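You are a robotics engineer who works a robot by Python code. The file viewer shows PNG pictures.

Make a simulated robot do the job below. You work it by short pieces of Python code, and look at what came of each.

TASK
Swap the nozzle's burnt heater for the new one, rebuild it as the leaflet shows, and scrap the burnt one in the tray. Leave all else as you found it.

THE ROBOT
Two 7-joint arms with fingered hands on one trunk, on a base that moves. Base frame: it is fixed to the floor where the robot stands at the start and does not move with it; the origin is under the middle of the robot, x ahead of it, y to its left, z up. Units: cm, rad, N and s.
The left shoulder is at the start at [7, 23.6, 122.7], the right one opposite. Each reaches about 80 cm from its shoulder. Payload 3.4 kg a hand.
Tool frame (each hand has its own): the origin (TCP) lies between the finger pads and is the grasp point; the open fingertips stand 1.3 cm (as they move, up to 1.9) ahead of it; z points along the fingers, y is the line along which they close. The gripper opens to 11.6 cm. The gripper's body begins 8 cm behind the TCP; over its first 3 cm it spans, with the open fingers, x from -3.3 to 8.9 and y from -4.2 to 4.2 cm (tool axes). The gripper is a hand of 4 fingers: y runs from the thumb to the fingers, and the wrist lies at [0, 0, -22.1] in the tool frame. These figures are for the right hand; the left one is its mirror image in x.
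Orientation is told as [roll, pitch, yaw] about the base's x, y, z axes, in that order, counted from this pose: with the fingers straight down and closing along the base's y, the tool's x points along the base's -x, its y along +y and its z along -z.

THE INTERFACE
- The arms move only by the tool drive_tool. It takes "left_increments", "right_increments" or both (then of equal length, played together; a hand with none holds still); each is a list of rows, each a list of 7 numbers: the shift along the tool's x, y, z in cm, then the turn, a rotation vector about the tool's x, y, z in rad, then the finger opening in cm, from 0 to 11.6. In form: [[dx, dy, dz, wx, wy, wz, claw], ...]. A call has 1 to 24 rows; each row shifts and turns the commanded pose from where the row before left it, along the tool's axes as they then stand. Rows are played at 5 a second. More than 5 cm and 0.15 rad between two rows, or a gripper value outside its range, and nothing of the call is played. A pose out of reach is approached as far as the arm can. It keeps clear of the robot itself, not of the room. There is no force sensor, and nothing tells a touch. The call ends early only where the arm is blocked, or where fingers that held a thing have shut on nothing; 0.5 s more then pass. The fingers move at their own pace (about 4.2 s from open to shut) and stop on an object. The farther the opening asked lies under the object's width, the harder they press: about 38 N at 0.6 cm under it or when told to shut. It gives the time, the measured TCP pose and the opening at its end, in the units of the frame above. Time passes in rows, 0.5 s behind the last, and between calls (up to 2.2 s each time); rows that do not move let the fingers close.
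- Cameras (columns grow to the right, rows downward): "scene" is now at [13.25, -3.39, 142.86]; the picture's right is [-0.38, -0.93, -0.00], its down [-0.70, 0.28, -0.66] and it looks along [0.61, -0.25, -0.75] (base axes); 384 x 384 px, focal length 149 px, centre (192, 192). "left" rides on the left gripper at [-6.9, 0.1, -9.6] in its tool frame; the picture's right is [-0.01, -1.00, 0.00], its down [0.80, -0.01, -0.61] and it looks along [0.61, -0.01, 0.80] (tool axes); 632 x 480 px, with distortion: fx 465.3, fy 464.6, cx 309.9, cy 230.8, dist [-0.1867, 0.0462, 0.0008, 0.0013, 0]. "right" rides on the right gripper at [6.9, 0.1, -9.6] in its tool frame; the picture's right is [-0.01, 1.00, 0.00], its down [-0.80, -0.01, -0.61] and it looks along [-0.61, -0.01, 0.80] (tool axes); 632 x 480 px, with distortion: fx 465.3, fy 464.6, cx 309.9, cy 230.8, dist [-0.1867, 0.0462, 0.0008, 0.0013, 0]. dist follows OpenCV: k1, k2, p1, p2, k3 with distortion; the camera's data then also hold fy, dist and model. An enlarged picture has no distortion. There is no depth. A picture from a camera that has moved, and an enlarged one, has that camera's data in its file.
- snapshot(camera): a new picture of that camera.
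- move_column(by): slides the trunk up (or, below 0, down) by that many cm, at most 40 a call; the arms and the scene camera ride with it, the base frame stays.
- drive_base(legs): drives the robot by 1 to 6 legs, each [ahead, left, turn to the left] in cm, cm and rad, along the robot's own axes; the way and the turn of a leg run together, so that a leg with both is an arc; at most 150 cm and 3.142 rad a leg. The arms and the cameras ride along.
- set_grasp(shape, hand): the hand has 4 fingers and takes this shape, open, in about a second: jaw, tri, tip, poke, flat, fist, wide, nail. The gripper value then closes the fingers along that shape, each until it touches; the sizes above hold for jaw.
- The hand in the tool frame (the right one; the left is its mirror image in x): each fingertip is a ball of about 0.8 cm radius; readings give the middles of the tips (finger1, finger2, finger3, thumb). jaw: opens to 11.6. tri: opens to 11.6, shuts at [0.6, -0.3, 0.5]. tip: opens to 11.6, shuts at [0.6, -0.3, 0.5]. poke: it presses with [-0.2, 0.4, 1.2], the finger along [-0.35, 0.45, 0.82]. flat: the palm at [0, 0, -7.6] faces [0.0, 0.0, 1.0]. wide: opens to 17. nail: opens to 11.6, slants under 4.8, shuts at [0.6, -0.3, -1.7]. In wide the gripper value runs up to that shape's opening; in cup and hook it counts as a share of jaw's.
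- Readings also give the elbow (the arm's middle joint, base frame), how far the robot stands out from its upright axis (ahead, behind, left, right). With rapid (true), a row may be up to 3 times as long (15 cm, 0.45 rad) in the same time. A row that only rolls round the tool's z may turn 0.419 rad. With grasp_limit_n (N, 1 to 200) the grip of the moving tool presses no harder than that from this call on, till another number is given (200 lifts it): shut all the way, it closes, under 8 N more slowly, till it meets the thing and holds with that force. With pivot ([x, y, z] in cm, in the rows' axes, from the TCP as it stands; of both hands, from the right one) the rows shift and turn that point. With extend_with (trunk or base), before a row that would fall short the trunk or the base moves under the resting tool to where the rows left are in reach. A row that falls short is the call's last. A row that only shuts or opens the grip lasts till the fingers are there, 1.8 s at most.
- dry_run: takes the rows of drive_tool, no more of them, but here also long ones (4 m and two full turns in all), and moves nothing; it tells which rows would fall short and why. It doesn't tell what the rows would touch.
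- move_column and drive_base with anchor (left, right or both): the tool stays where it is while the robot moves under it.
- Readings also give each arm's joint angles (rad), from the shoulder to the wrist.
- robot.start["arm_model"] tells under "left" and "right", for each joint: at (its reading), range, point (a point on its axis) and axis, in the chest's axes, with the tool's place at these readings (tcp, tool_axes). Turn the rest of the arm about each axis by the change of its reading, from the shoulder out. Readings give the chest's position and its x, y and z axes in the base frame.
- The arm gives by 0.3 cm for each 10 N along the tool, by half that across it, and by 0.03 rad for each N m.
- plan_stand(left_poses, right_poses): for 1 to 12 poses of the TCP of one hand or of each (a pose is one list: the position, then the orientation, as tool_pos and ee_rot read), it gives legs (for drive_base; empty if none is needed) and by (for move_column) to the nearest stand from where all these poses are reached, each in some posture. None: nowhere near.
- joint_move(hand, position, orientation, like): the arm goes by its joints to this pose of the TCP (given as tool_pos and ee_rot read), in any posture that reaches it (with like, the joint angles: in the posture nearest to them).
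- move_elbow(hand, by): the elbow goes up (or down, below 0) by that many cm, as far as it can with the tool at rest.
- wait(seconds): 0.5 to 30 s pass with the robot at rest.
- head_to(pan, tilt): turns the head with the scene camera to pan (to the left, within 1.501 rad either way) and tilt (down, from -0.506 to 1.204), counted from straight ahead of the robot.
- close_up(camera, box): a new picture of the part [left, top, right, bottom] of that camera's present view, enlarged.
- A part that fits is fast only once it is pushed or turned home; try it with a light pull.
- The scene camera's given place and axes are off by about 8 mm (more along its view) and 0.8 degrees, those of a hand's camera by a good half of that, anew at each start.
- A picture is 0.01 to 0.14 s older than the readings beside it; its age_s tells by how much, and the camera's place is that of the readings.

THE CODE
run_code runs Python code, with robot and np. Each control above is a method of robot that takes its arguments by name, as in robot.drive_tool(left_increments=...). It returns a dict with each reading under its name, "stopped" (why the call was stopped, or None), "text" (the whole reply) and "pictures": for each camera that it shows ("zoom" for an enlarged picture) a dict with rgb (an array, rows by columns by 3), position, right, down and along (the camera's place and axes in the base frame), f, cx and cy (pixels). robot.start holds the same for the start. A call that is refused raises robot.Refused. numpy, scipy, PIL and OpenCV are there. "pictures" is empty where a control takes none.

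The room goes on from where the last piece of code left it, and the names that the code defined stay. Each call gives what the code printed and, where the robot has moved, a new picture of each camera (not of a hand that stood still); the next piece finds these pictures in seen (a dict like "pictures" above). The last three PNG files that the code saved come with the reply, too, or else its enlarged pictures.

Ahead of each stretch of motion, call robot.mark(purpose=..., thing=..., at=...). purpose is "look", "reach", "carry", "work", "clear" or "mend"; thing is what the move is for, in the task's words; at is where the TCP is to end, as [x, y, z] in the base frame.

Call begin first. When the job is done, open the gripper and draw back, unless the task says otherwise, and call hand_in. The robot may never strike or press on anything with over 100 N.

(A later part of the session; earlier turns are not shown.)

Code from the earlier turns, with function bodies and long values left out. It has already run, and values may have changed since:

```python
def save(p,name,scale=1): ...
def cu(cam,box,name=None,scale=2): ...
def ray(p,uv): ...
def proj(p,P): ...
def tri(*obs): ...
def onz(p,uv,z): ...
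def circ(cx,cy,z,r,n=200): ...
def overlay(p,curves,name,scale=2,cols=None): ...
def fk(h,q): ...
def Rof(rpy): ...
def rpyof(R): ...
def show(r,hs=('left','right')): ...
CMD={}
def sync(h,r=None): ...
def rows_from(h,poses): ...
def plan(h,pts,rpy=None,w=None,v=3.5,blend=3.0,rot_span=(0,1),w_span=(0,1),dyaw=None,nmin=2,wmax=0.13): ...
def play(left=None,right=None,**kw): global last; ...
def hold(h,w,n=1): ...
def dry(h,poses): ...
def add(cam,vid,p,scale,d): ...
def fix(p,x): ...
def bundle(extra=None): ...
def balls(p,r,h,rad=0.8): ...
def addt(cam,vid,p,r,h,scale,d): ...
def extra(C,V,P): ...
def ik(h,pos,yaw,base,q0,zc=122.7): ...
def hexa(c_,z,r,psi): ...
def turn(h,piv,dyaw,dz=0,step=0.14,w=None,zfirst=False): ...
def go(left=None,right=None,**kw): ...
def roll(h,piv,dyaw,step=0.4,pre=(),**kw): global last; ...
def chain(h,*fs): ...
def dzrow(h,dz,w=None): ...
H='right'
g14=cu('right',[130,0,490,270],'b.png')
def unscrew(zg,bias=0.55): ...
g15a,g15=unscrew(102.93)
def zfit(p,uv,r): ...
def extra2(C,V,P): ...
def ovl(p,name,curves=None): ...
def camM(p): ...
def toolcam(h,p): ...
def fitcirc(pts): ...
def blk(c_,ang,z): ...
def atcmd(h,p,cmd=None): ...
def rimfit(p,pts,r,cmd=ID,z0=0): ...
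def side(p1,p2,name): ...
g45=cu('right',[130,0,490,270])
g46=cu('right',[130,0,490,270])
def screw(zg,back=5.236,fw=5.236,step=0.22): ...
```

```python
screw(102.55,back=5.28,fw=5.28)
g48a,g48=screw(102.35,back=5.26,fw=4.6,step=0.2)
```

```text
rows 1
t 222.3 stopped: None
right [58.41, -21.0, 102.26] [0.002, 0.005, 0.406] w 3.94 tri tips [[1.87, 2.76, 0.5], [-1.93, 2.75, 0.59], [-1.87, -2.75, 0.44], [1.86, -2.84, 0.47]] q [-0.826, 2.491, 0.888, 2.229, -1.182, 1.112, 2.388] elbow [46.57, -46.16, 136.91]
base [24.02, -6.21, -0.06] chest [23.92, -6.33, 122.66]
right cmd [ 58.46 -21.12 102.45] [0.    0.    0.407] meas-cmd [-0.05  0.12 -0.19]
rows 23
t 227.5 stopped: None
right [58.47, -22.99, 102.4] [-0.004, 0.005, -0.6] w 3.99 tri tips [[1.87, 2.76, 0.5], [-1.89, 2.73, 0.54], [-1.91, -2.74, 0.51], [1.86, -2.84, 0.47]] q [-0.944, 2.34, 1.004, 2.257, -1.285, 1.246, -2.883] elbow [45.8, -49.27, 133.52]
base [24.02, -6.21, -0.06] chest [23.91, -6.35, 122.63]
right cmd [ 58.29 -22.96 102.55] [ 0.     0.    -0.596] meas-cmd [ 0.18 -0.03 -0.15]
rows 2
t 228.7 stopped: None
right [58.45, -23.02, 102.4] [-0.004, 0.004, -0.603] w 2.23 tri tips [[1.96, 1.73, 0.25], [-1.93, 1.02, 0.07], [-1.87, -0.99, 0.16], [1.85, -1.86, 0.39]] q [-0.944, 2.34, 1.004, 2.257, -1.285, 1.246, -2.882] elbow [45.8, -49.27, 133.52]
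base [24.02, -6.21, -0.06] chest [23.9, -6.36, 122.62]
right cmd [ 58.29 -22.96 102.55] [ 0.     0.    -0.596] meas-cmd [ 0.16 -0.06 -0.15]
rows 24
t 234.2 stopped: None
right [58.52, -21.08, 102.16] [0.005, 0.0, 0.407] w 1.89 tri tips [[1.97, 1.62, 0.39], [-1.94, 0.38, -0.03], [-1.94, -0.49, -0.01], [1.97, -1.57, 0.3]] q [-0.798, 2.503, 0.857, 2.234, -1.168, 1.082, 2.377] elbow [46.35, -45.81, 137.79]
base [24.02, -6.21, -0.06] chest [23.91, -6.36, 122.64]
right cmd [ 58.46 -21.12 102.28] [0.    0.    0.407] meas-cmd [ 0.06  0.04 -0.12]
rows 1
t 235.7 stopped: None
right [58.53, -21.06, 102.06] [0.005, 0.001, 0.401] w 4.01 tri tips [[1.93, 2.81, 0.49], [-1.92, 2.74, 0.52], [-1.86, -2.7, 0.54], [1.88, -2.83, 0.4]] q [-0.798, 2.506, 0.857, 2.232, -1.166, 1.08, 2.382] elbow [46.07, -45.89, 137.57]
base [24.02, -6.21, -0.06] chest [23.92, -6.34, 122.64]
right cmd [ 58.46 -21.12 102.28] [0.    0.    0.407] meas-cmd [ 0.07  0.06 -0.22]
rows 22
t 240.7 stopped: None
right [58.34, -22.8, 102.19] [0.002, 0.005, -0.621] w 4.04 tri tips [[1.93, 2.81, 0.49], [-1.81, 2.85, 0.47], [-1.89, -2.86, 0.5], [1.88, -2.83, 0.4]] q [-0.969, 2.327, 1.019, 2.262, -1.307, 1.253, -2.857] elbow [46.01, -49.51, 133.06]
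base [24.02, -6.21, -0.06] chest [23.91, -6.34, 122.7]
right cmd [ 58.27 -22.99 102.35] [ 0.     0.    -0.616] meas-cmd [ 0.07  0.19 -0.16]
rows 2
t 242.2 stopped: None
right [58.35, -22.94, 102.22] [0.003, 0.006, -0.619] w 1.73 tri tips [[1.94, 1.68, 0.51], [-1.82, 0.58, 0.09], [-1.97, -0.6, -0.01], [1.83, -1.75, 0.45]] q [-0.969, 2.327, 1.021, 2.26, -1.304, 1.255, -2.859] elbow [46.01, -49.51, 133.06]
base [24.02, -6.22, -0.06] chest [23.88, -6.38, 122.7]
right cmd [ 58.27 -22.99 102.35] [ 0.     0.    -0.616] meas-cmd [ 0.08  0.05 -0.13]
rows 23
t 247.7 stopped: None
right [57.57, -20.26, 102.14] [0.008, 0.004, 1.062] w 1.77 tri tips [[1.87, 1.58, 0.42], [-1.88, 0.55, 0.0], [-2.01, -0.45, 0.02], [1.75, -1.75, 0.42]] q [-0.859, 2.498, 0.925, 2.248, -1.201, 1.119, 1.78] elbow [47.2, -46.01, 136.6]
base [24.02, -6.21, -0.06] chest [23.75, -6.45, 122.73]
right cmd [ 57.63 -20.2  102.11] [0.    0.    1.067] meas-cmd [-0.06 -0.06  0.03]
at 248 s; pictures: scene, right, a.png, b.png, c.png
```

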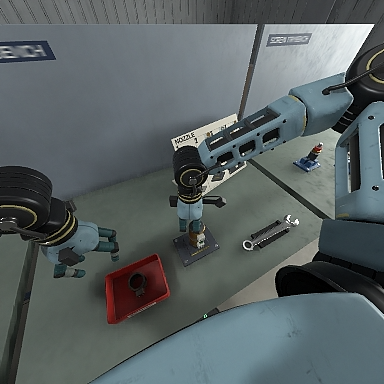

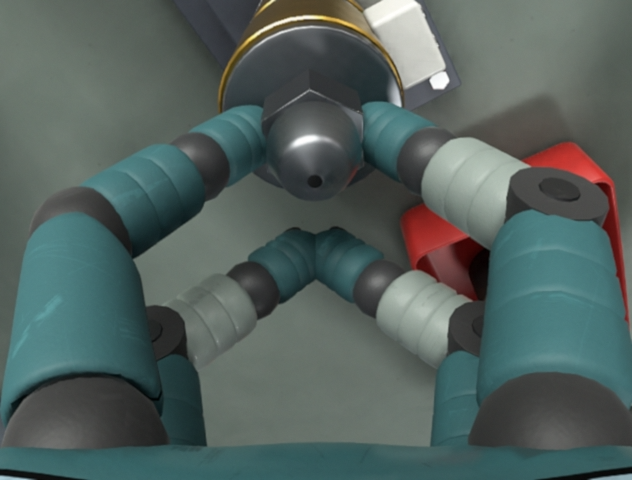

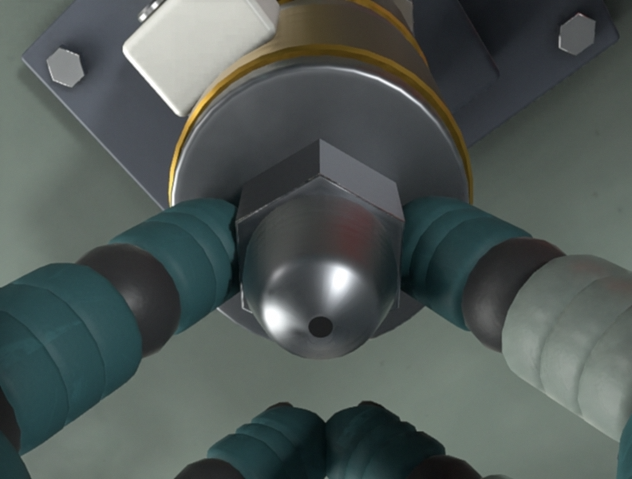

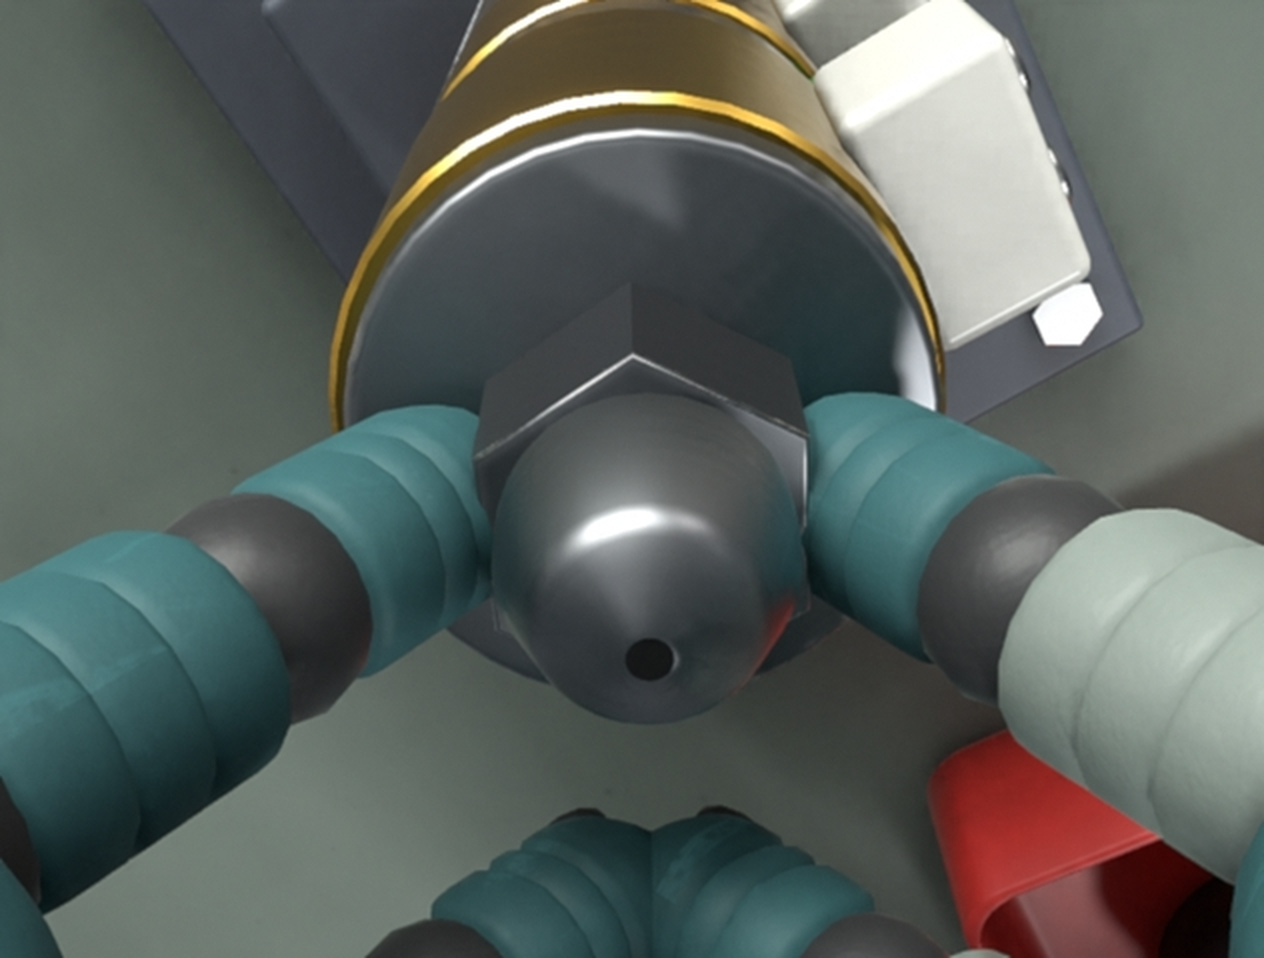

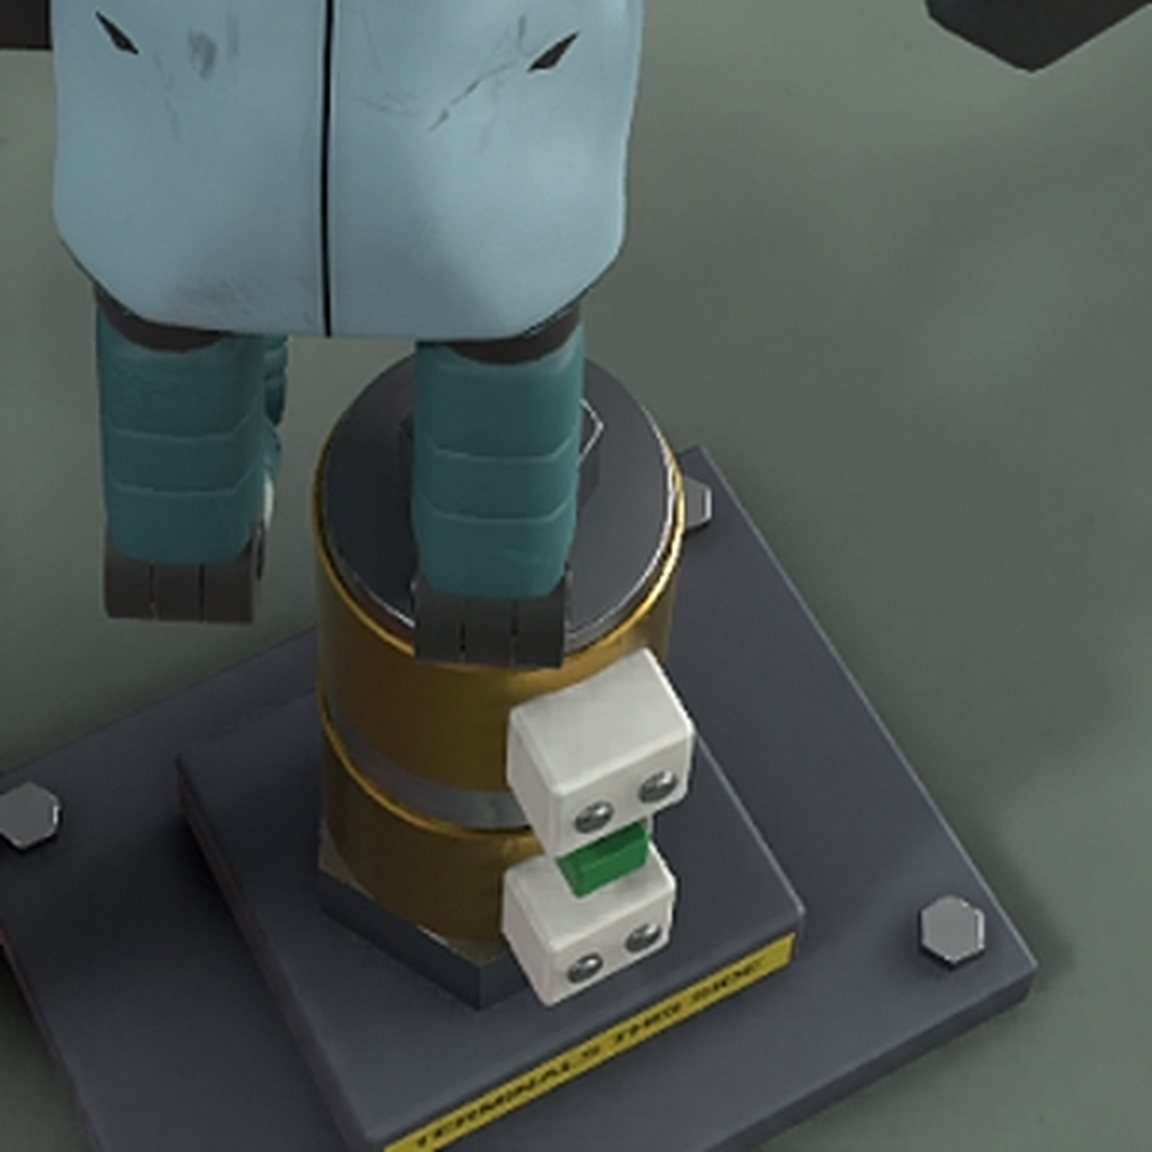

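```python
robot.mark(purpose='work',thing='nozzle tip',at=[57.9,-20.35,102.1])
go(right=turn(H,[1.92,0,0],-0.2,step=0.07))
g49=cu('right',[130,0,490,270],'b.png')
s49=cu('scene',[175,205,225,255],'c.png',3)
```

```text
rows 3
t 249.0 stopped: None
right [57.8, -20.49, 102.0] [0.006, 0.005, 0.87] w 1.77 tri tips [[1.87, 1.58, 0.42], [-1.88, 0.55, 0.0], [-2.01, -0.45, 0.02], [1.75, -1.75, 0.42]] q [-0.833, 2.513, 0.895, 2.239, -1.183, 1.098, 1.955] elbow [46.73, -45.39, 137.24]
base [24.02, -6.22, -0.06] chest [23.74, -6.47, 122.73]
right cmd [ 57.94 -20.42 102.11] [0.    0.    0.867] meas-cmd [-0.14 -0.07 -0.11]
at 249 s; pictures: scene, right, b.png, c.png
```

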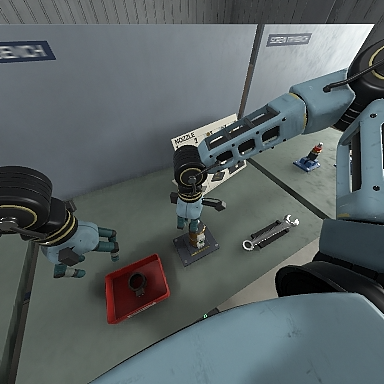

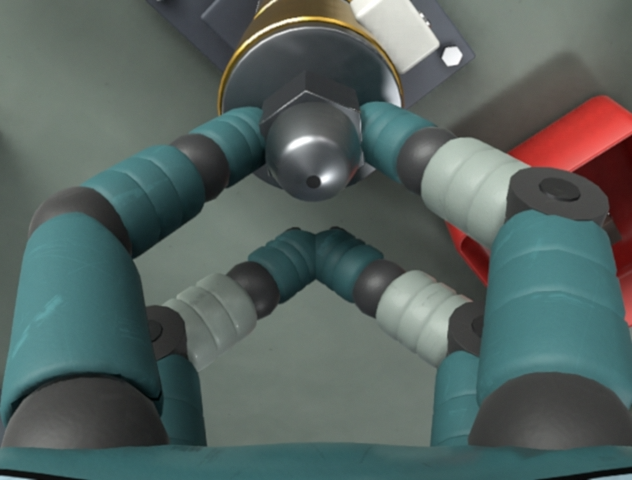

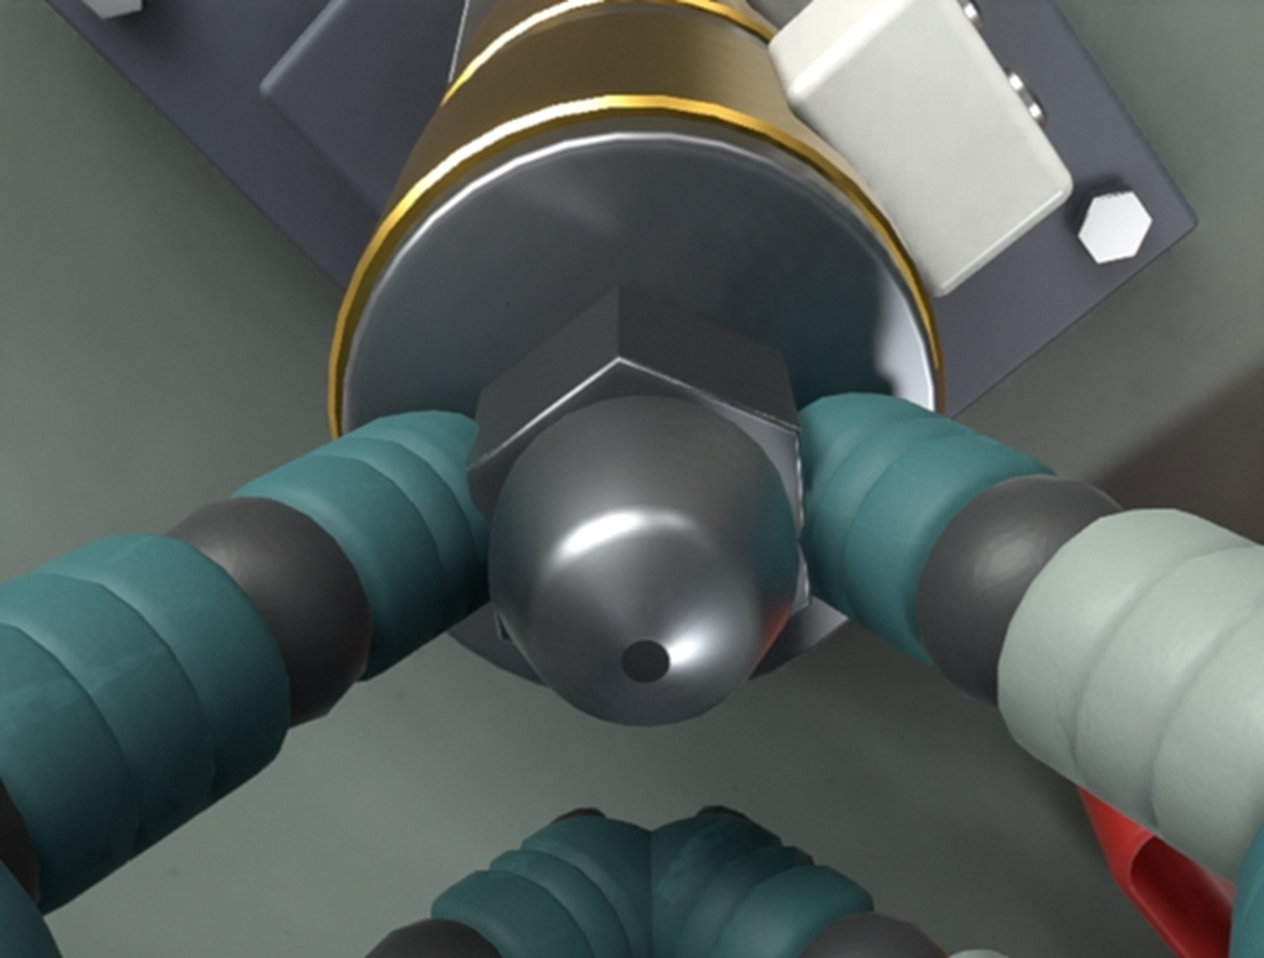

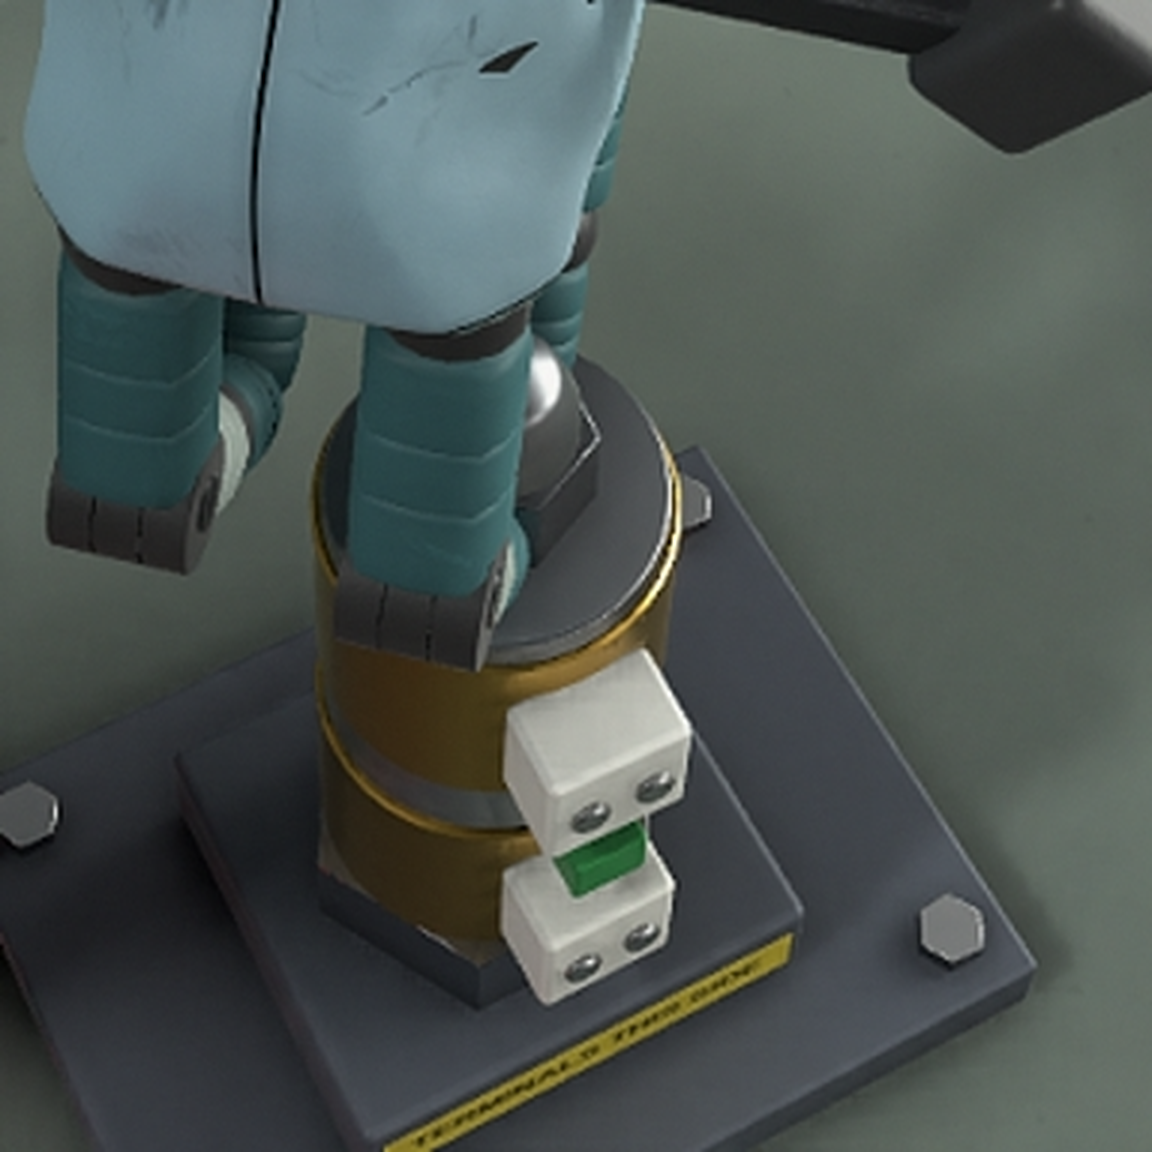

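```python
robot.mark(purpose='work',thing='nozzle tip',at=[58.2,-20.7,102.1])
go(right=turn(H,[1.92,0,0],-0.2,step=0.07))
g50=cu('right',[130,0,490,270],'b.png')
s50=cu('scene',[175,205,225,255],'c.png',3)
```

```text
rows 3
t 250.3 stopped: None
right [58.11, -20.74, 102.06] [0.004, 0.001, 0.677] w 1.77 tri tips [[1.87, 1.58, 0.42], [-1.88, 0.55, 0.0], [-2.01, -0.45, 0.02], [1.69, -1.69, 0.49]] q [-0.866, 2.482, 0.927, 2.236, -1.211, 1.129, 2.15] elbow [46.9, -46.32, 136.21]
base [24.02, -6.21, -0.06] chest [23.71, -6.46, 122.68]
right cmd [ 58.21 -20.7  102.11] [0.    0.    0.667] meas-cmd [-0.1  -0.04 -0.05]
at 250 s; pictures: scene, right, b.png, c.png
```

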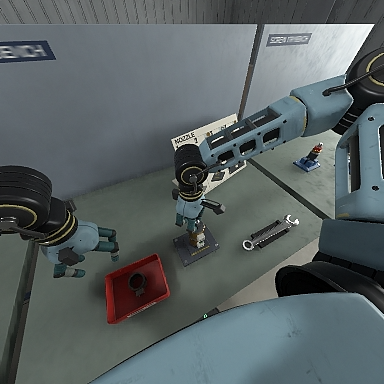

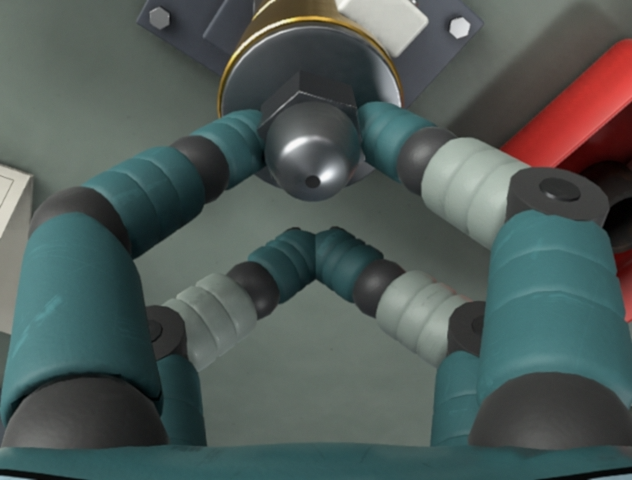

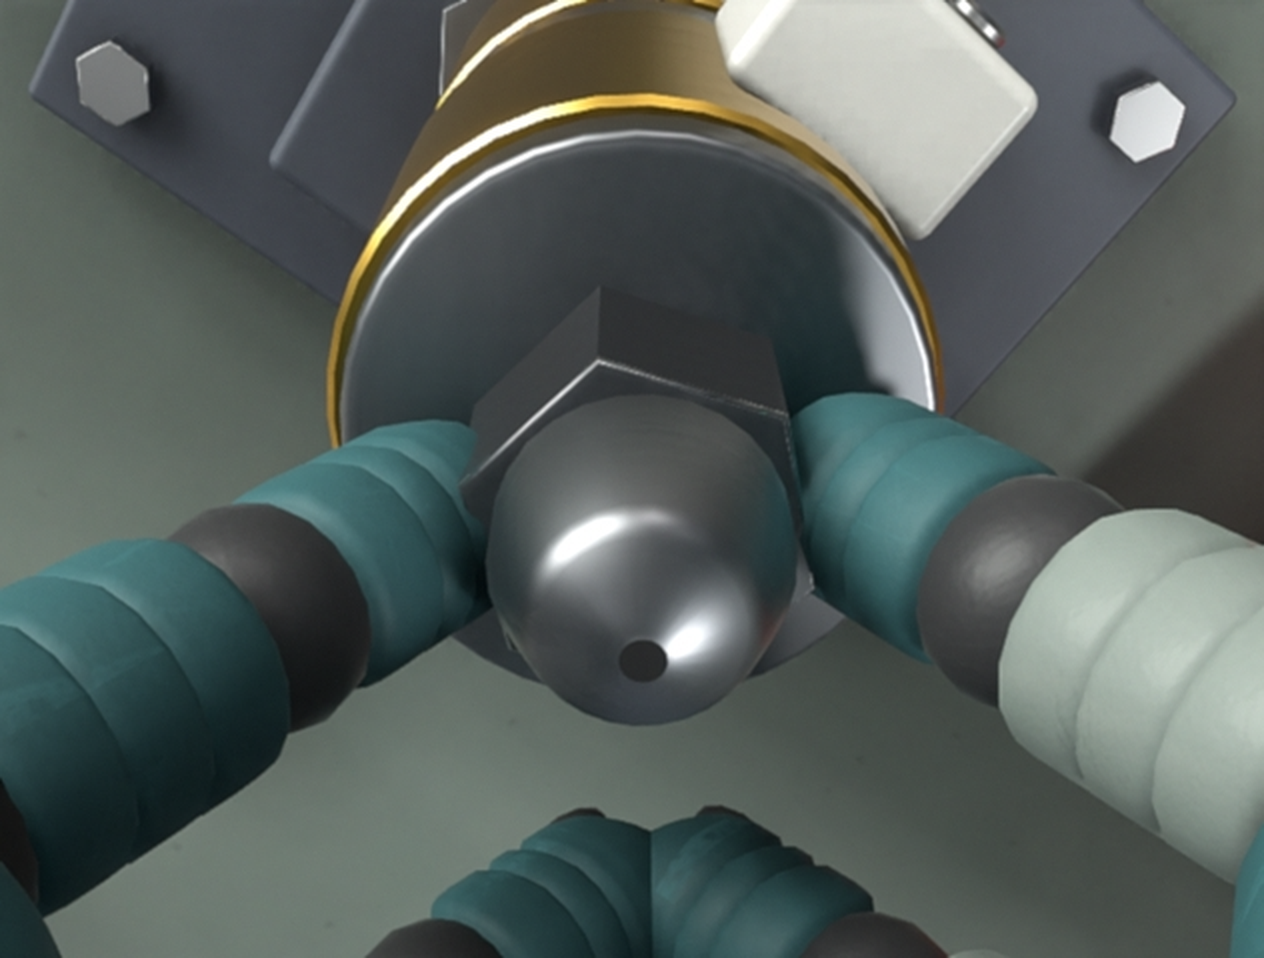

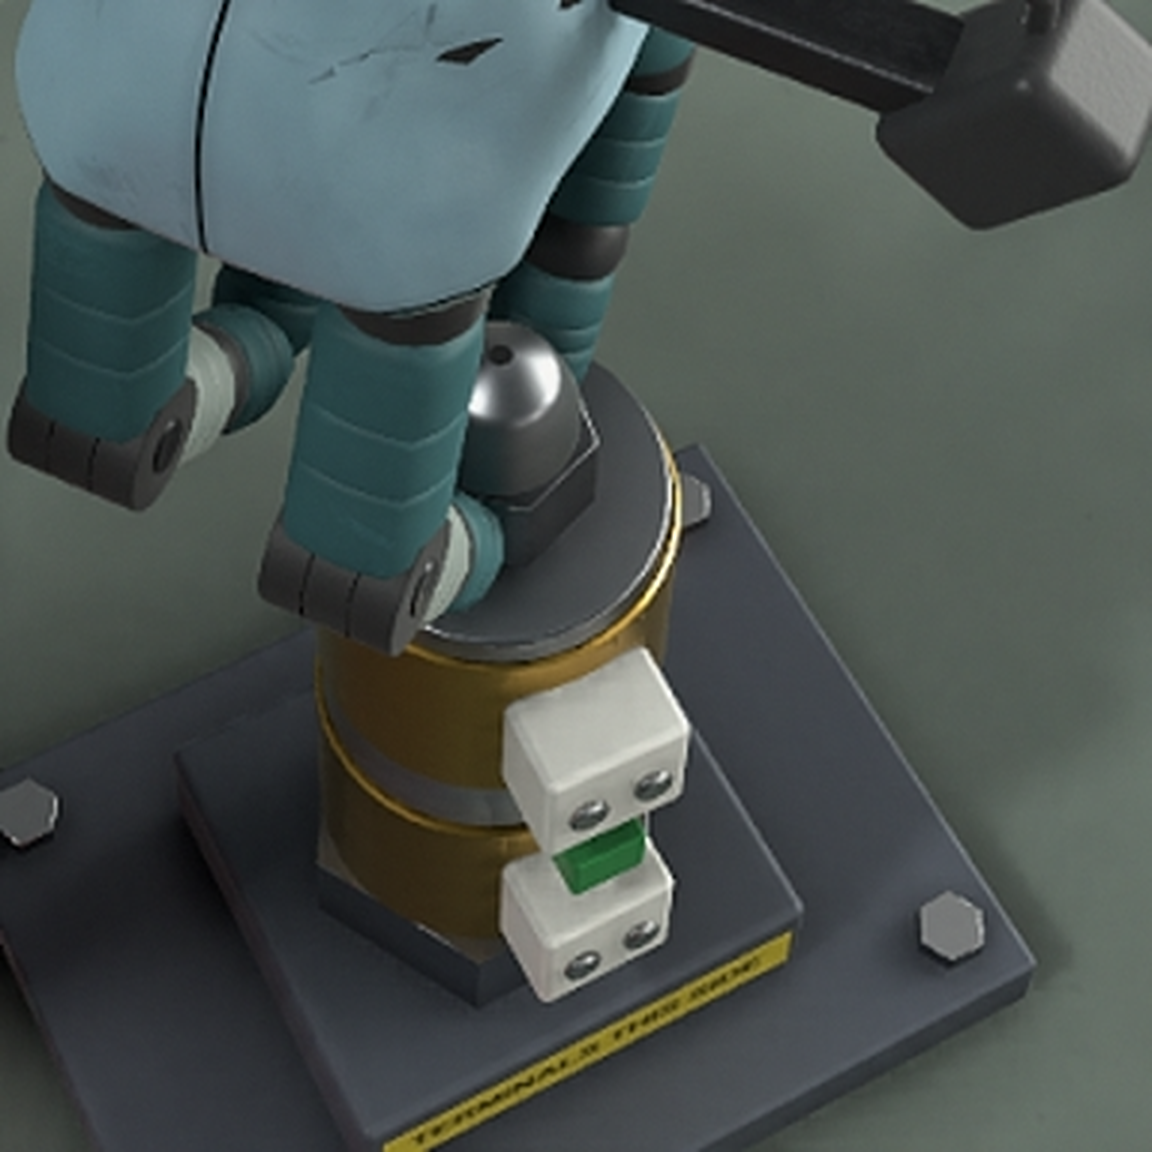

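```python
robot.mark(purpose='work',thing='nozzle tip',at=[58.4,-20.95,102.1])
go(right=chain(H,lambda:hold(H,0.0),lambda:turn(H,[1.92,0,0],-0.16,step=0.055)))
g51=cu('right',[130,0,490,270],'b.png')
s51=cu('scene',[175,205,225,255],'c.png',3)
```

```text
rows 4
t 251.8 stopped: None
right [58.35, -20.86, 102.08] [0.005, 0.005, 0.522] w 1.78 tri tips [[1.87, 1.58, 0.42], [-1.89, 0.44, 0.02], [-2.01, -0.45, 0.02], [1.69, -1.69, 0.49]] q [-0.846, 2.487, 0.902, 2.229, -1.194, 1.117, 2.283] elbow [46.84, -46.12, 136.68]
base [24.02, -6.21, -0.06] chest [23.76, -6.43, 122.68]
right cmd [ 58.38 -20.95 102.11] [0.    0.    0.507] meas-cmd [-0.03  0.09 -0.03]
at 252 s; pictures: scene, right, b.png, c.png
```

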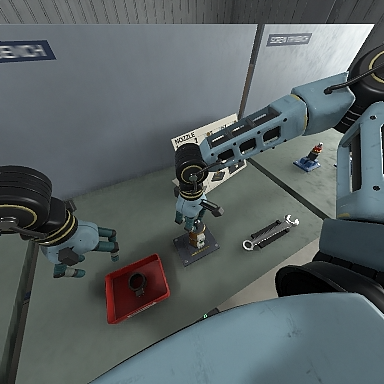

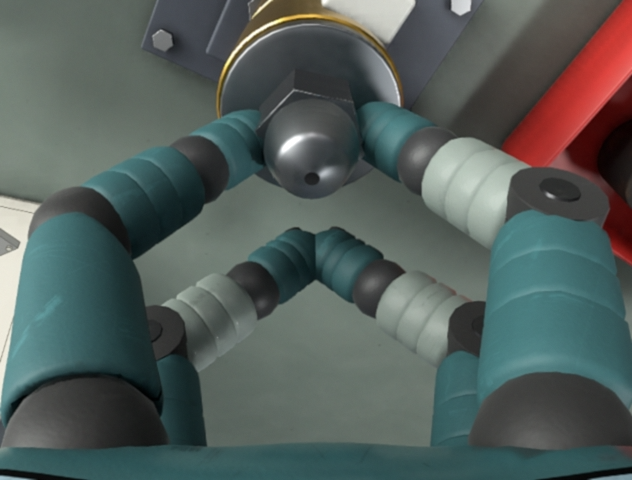

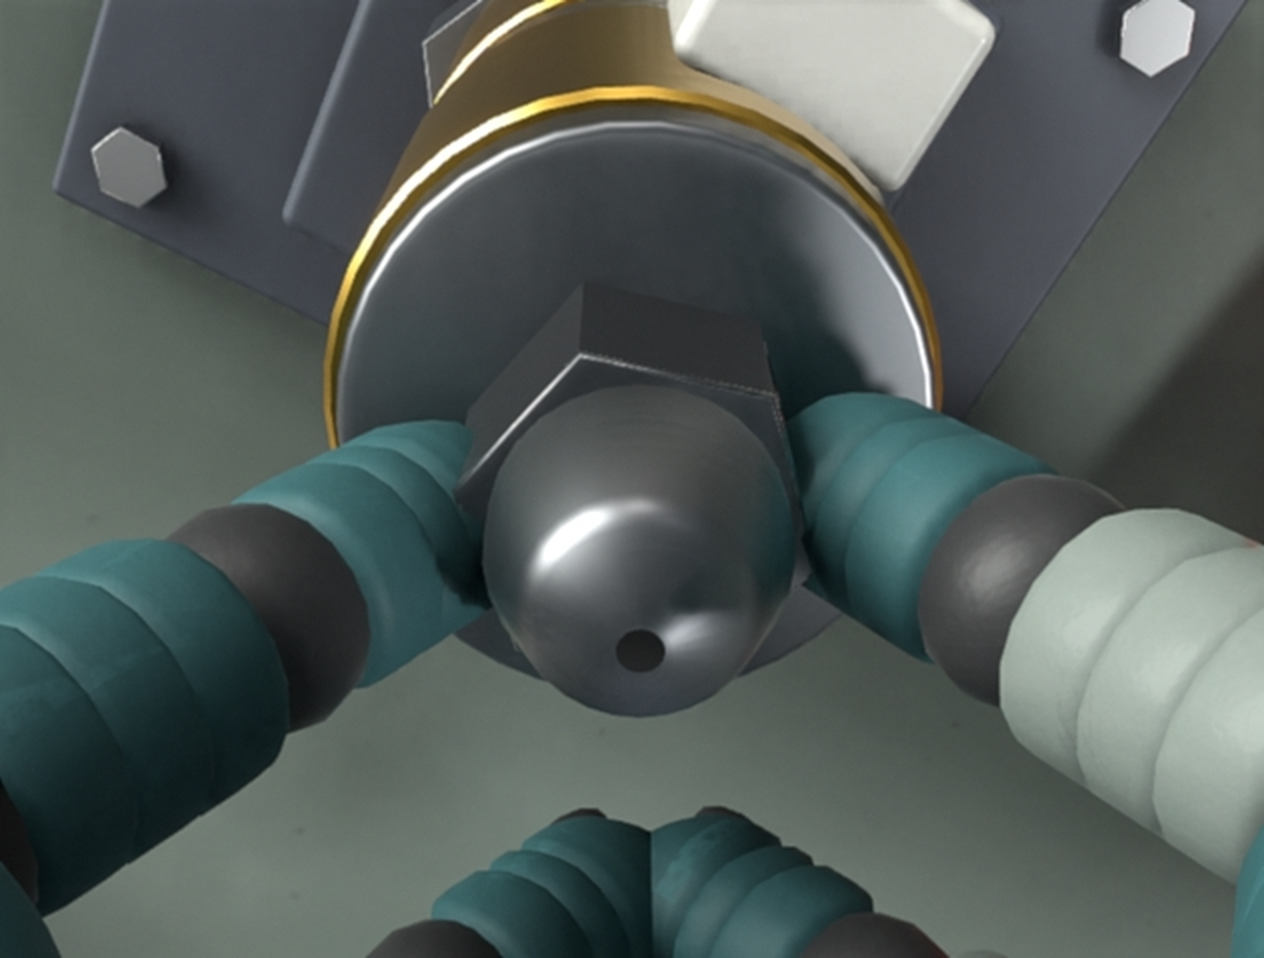

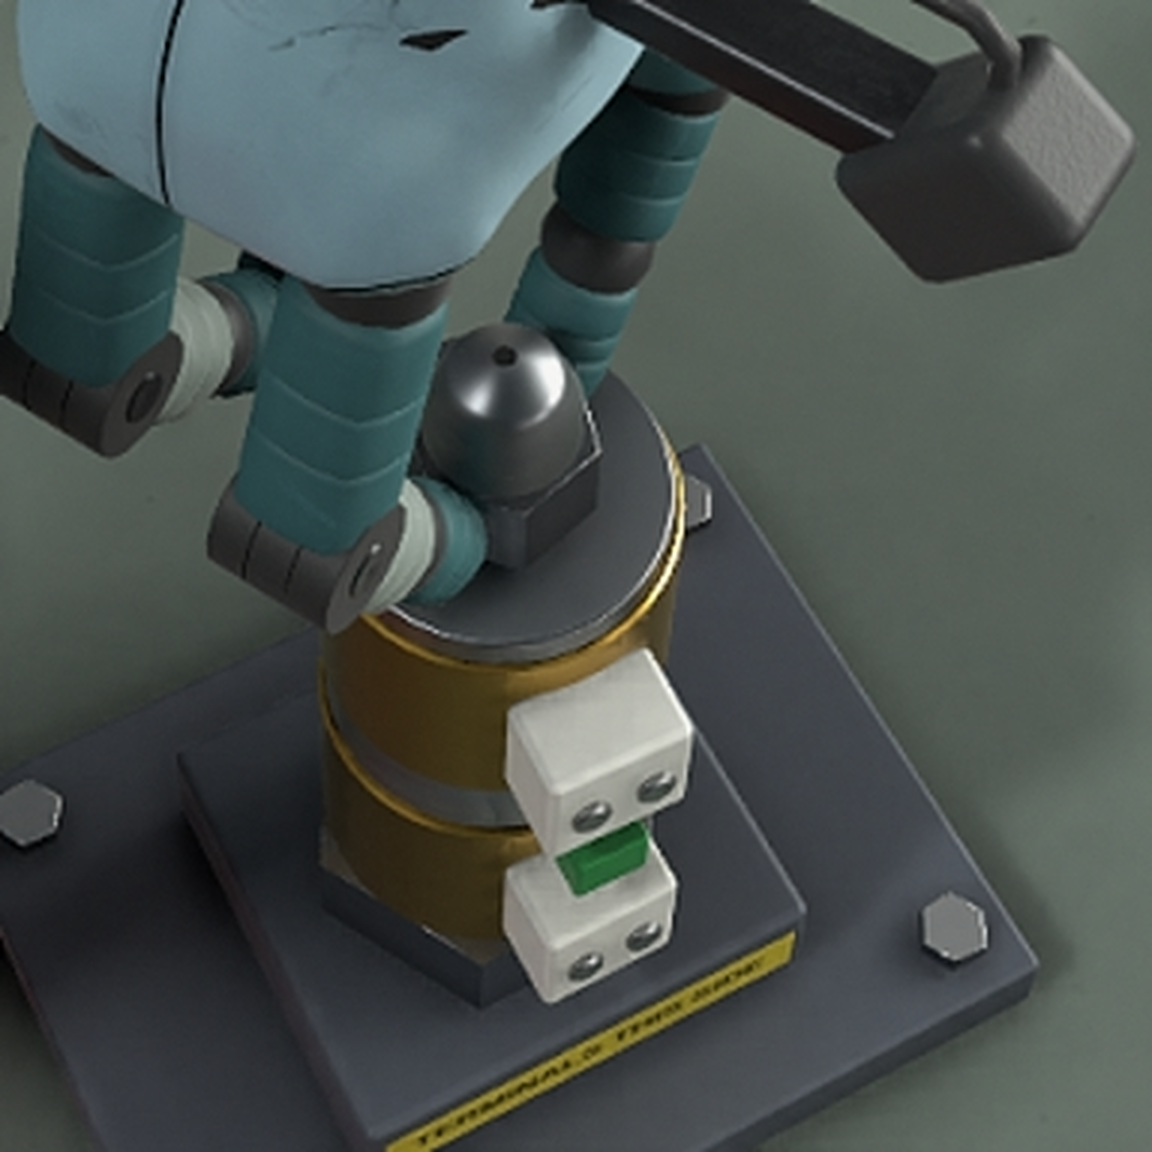

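```python
robot.mark(purpose='work',thing='nozzle tip',at=[58.4,-20.95,102.5])
go(right=plan(H,[CMD[H][0]+[0,0,0.42]],v=0.3))
g52=cu('right',[130,0,490,270]);side(g52,g51,'b.png')
s52=cu('scene',[175,205,225,255],'c.png',3)
```

```text
rows 2
t 252.8 stopped: None
right [58.36, -20.87, 102.12] [0.006, 0.003, 0.522] w 1.77 tri tips [[1.87, 1.58, 0.42], [-1.89, 0.44, 0.02], [-2.01, -0.45, 0.02], [1.69, -1.69, 0.49]] q [-0.841, 2.485, 0.901, 2.234, -1.196, 1.114, 2.286] elbow [46.28, -46.21, 137.03]
base [24.02, -6.21, -0.06] chest [23.72, -6.38, 122.6]
right cmd [ 58.38 -20.95 102.53] [0.    0.    0.507] meas-cmd [-0.02  0.08 -0.41]
at 253 s; pictures: scene, b.png, c.png
```

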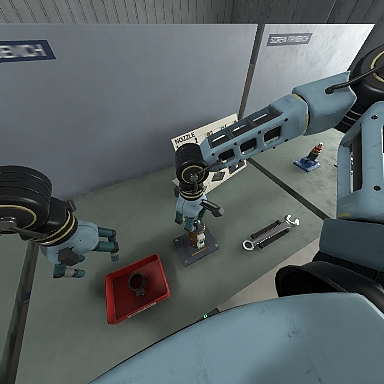

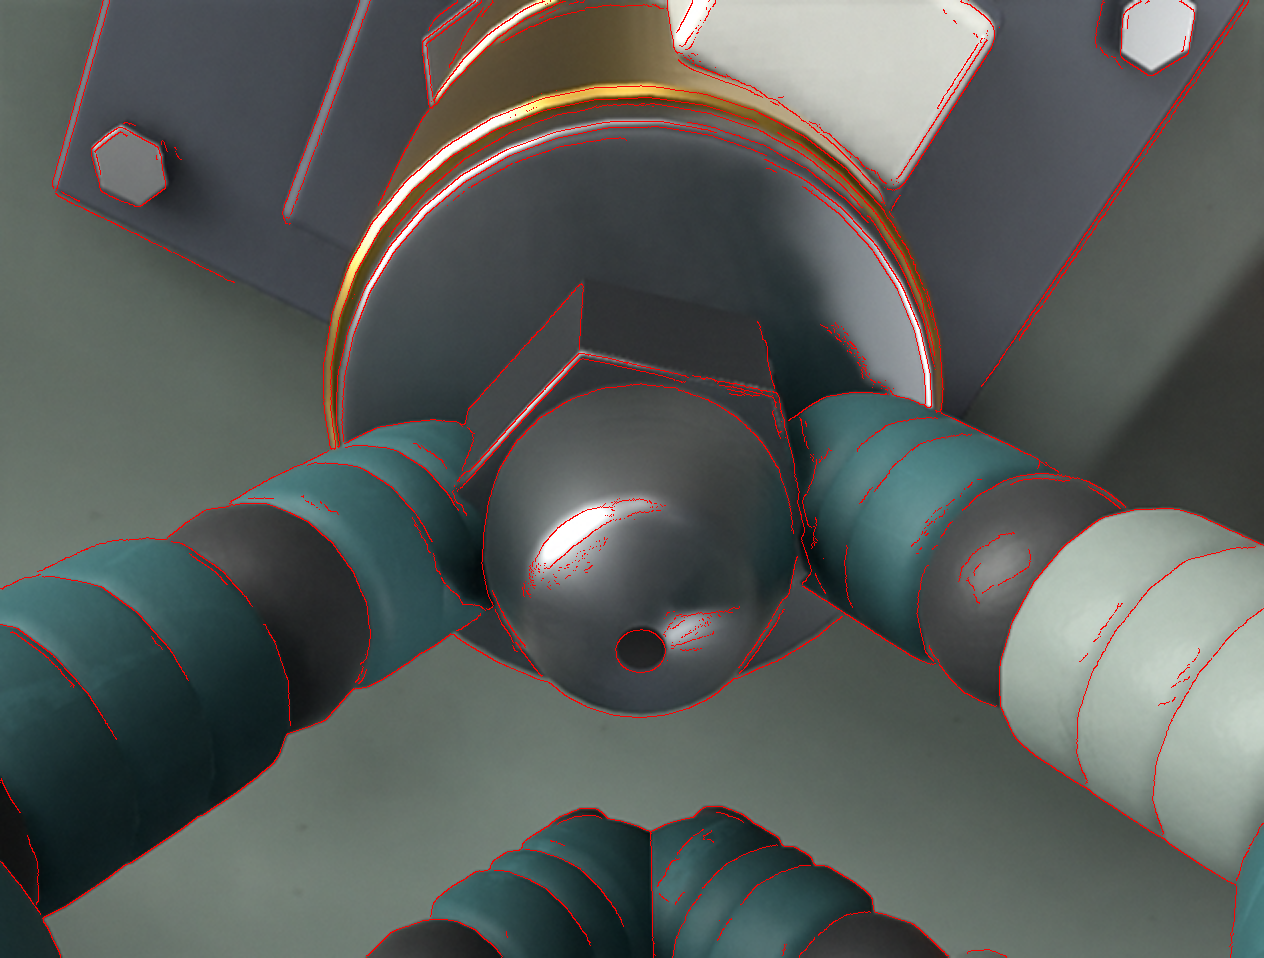

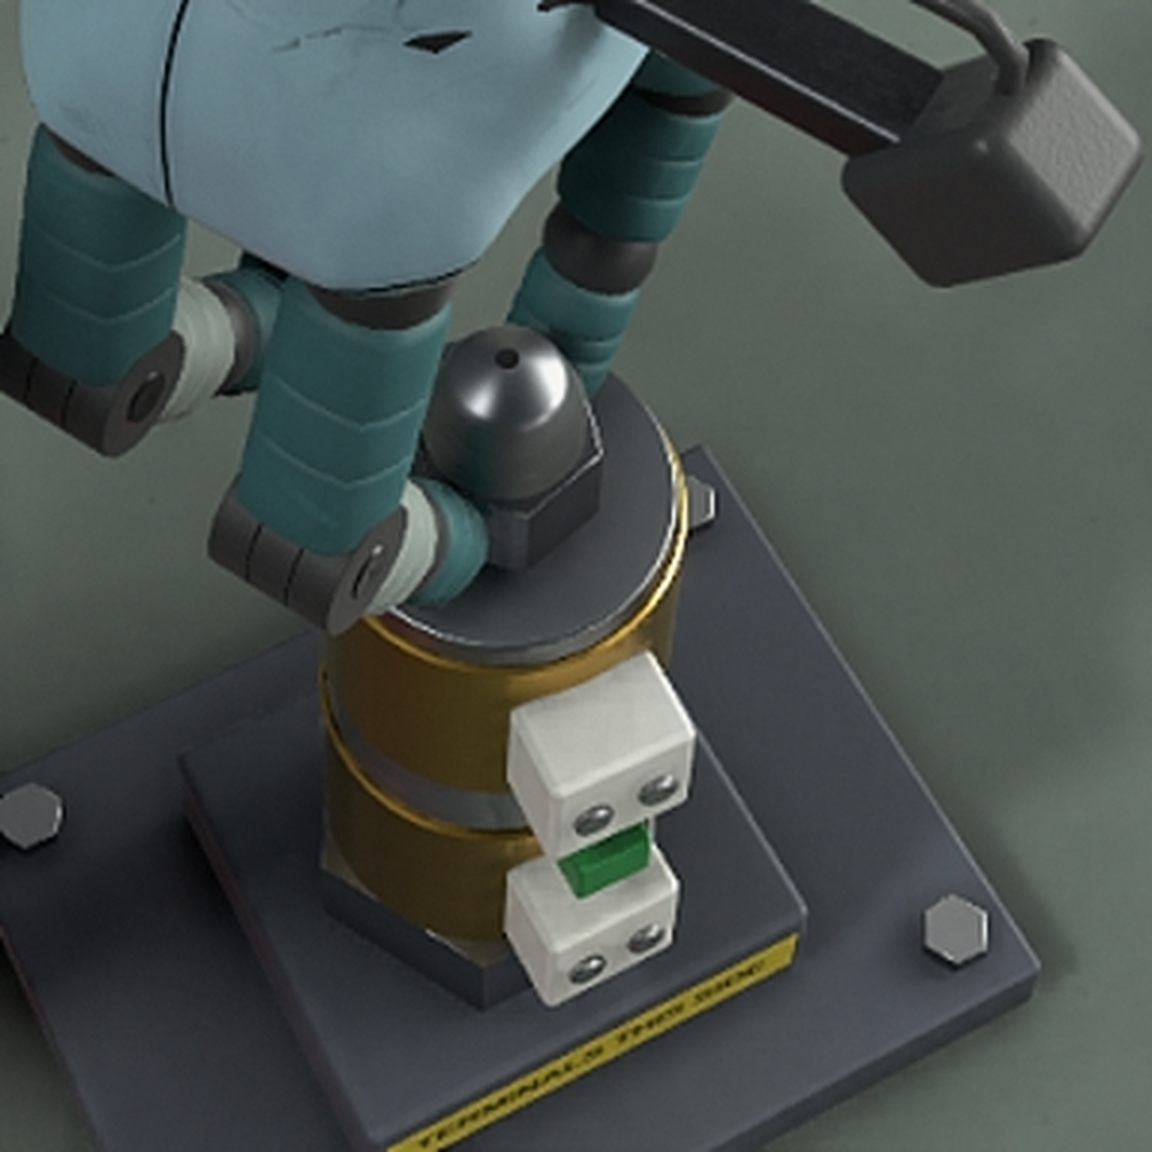

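```python
robot.mark(purpose='clear',thing='nozzle tip',at=[56,-40,108.5])
go(right=chain(H,lambda:dzrow(H,-0.3),lambda:hold(H,4.5,2)))
go(right=plan(H,[[58.38,-20.95,108],[56,-40,108.5]],rpy=[0,0,0.3],w=8,v=2.8,blend=3,rot_span=(0.3,1),w_span=(0.1,0.9)))
f1=cu('scene',[175,205,225,255],'a.png',3)
f2=cu('scene',[85,130,315,335],'b.png',3)
qf=fix(f1,'scene')
```

```text
rows 3
t 254.5 stopped: None
right [58.42, -20.73, 102.08] [0.004, 0.003, 0.502] w 4.56 tri tips [[1.9, 3.12, 0.38], [-1.94, 2.96, 0.5], [-1.92, -2.97, 0.41], [1.74, -3.05, 0.42]] q [-0.84, 2.489, 0.899, 2.229, -1.19, 1.115, 2.3] elbow [46.45, -46.35, 136.61]
base [24.02, -6.21, -0.06] chest [23.73, -6.34, 122.61]
right cmd [ 58.38 -20.95 102.23] [0.    0.    0.507] meas-cmd [ 0.04  0.22 -0.15]
rows 12
t 257.3 stopped: None
right [56.01, -39.95, 108.32] [0.004, 0.004, 0.299] w 7.88 tri tips [[1.83, 4.77, 0.51], [-1.91, 4.81, 0.51], [-1.86, -4.76, 0.49], [1.92, -4.86, 0.43]] q [-0.435, 1.672, 0.691, 2.278, -1.33, 1.705, 1.99] elbow [31.83, -57.5, 126.12]
base [24.02, -6.21, -0.06] chest [23.67, -6.43, 122.64]
right cmd [ 56.  -40.  108.5] [0.  0.  0.3] meas-cmd [ 0.01  0.05 -0.18]
at 257 s; pictures: scene, right, a.png, b.png
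```

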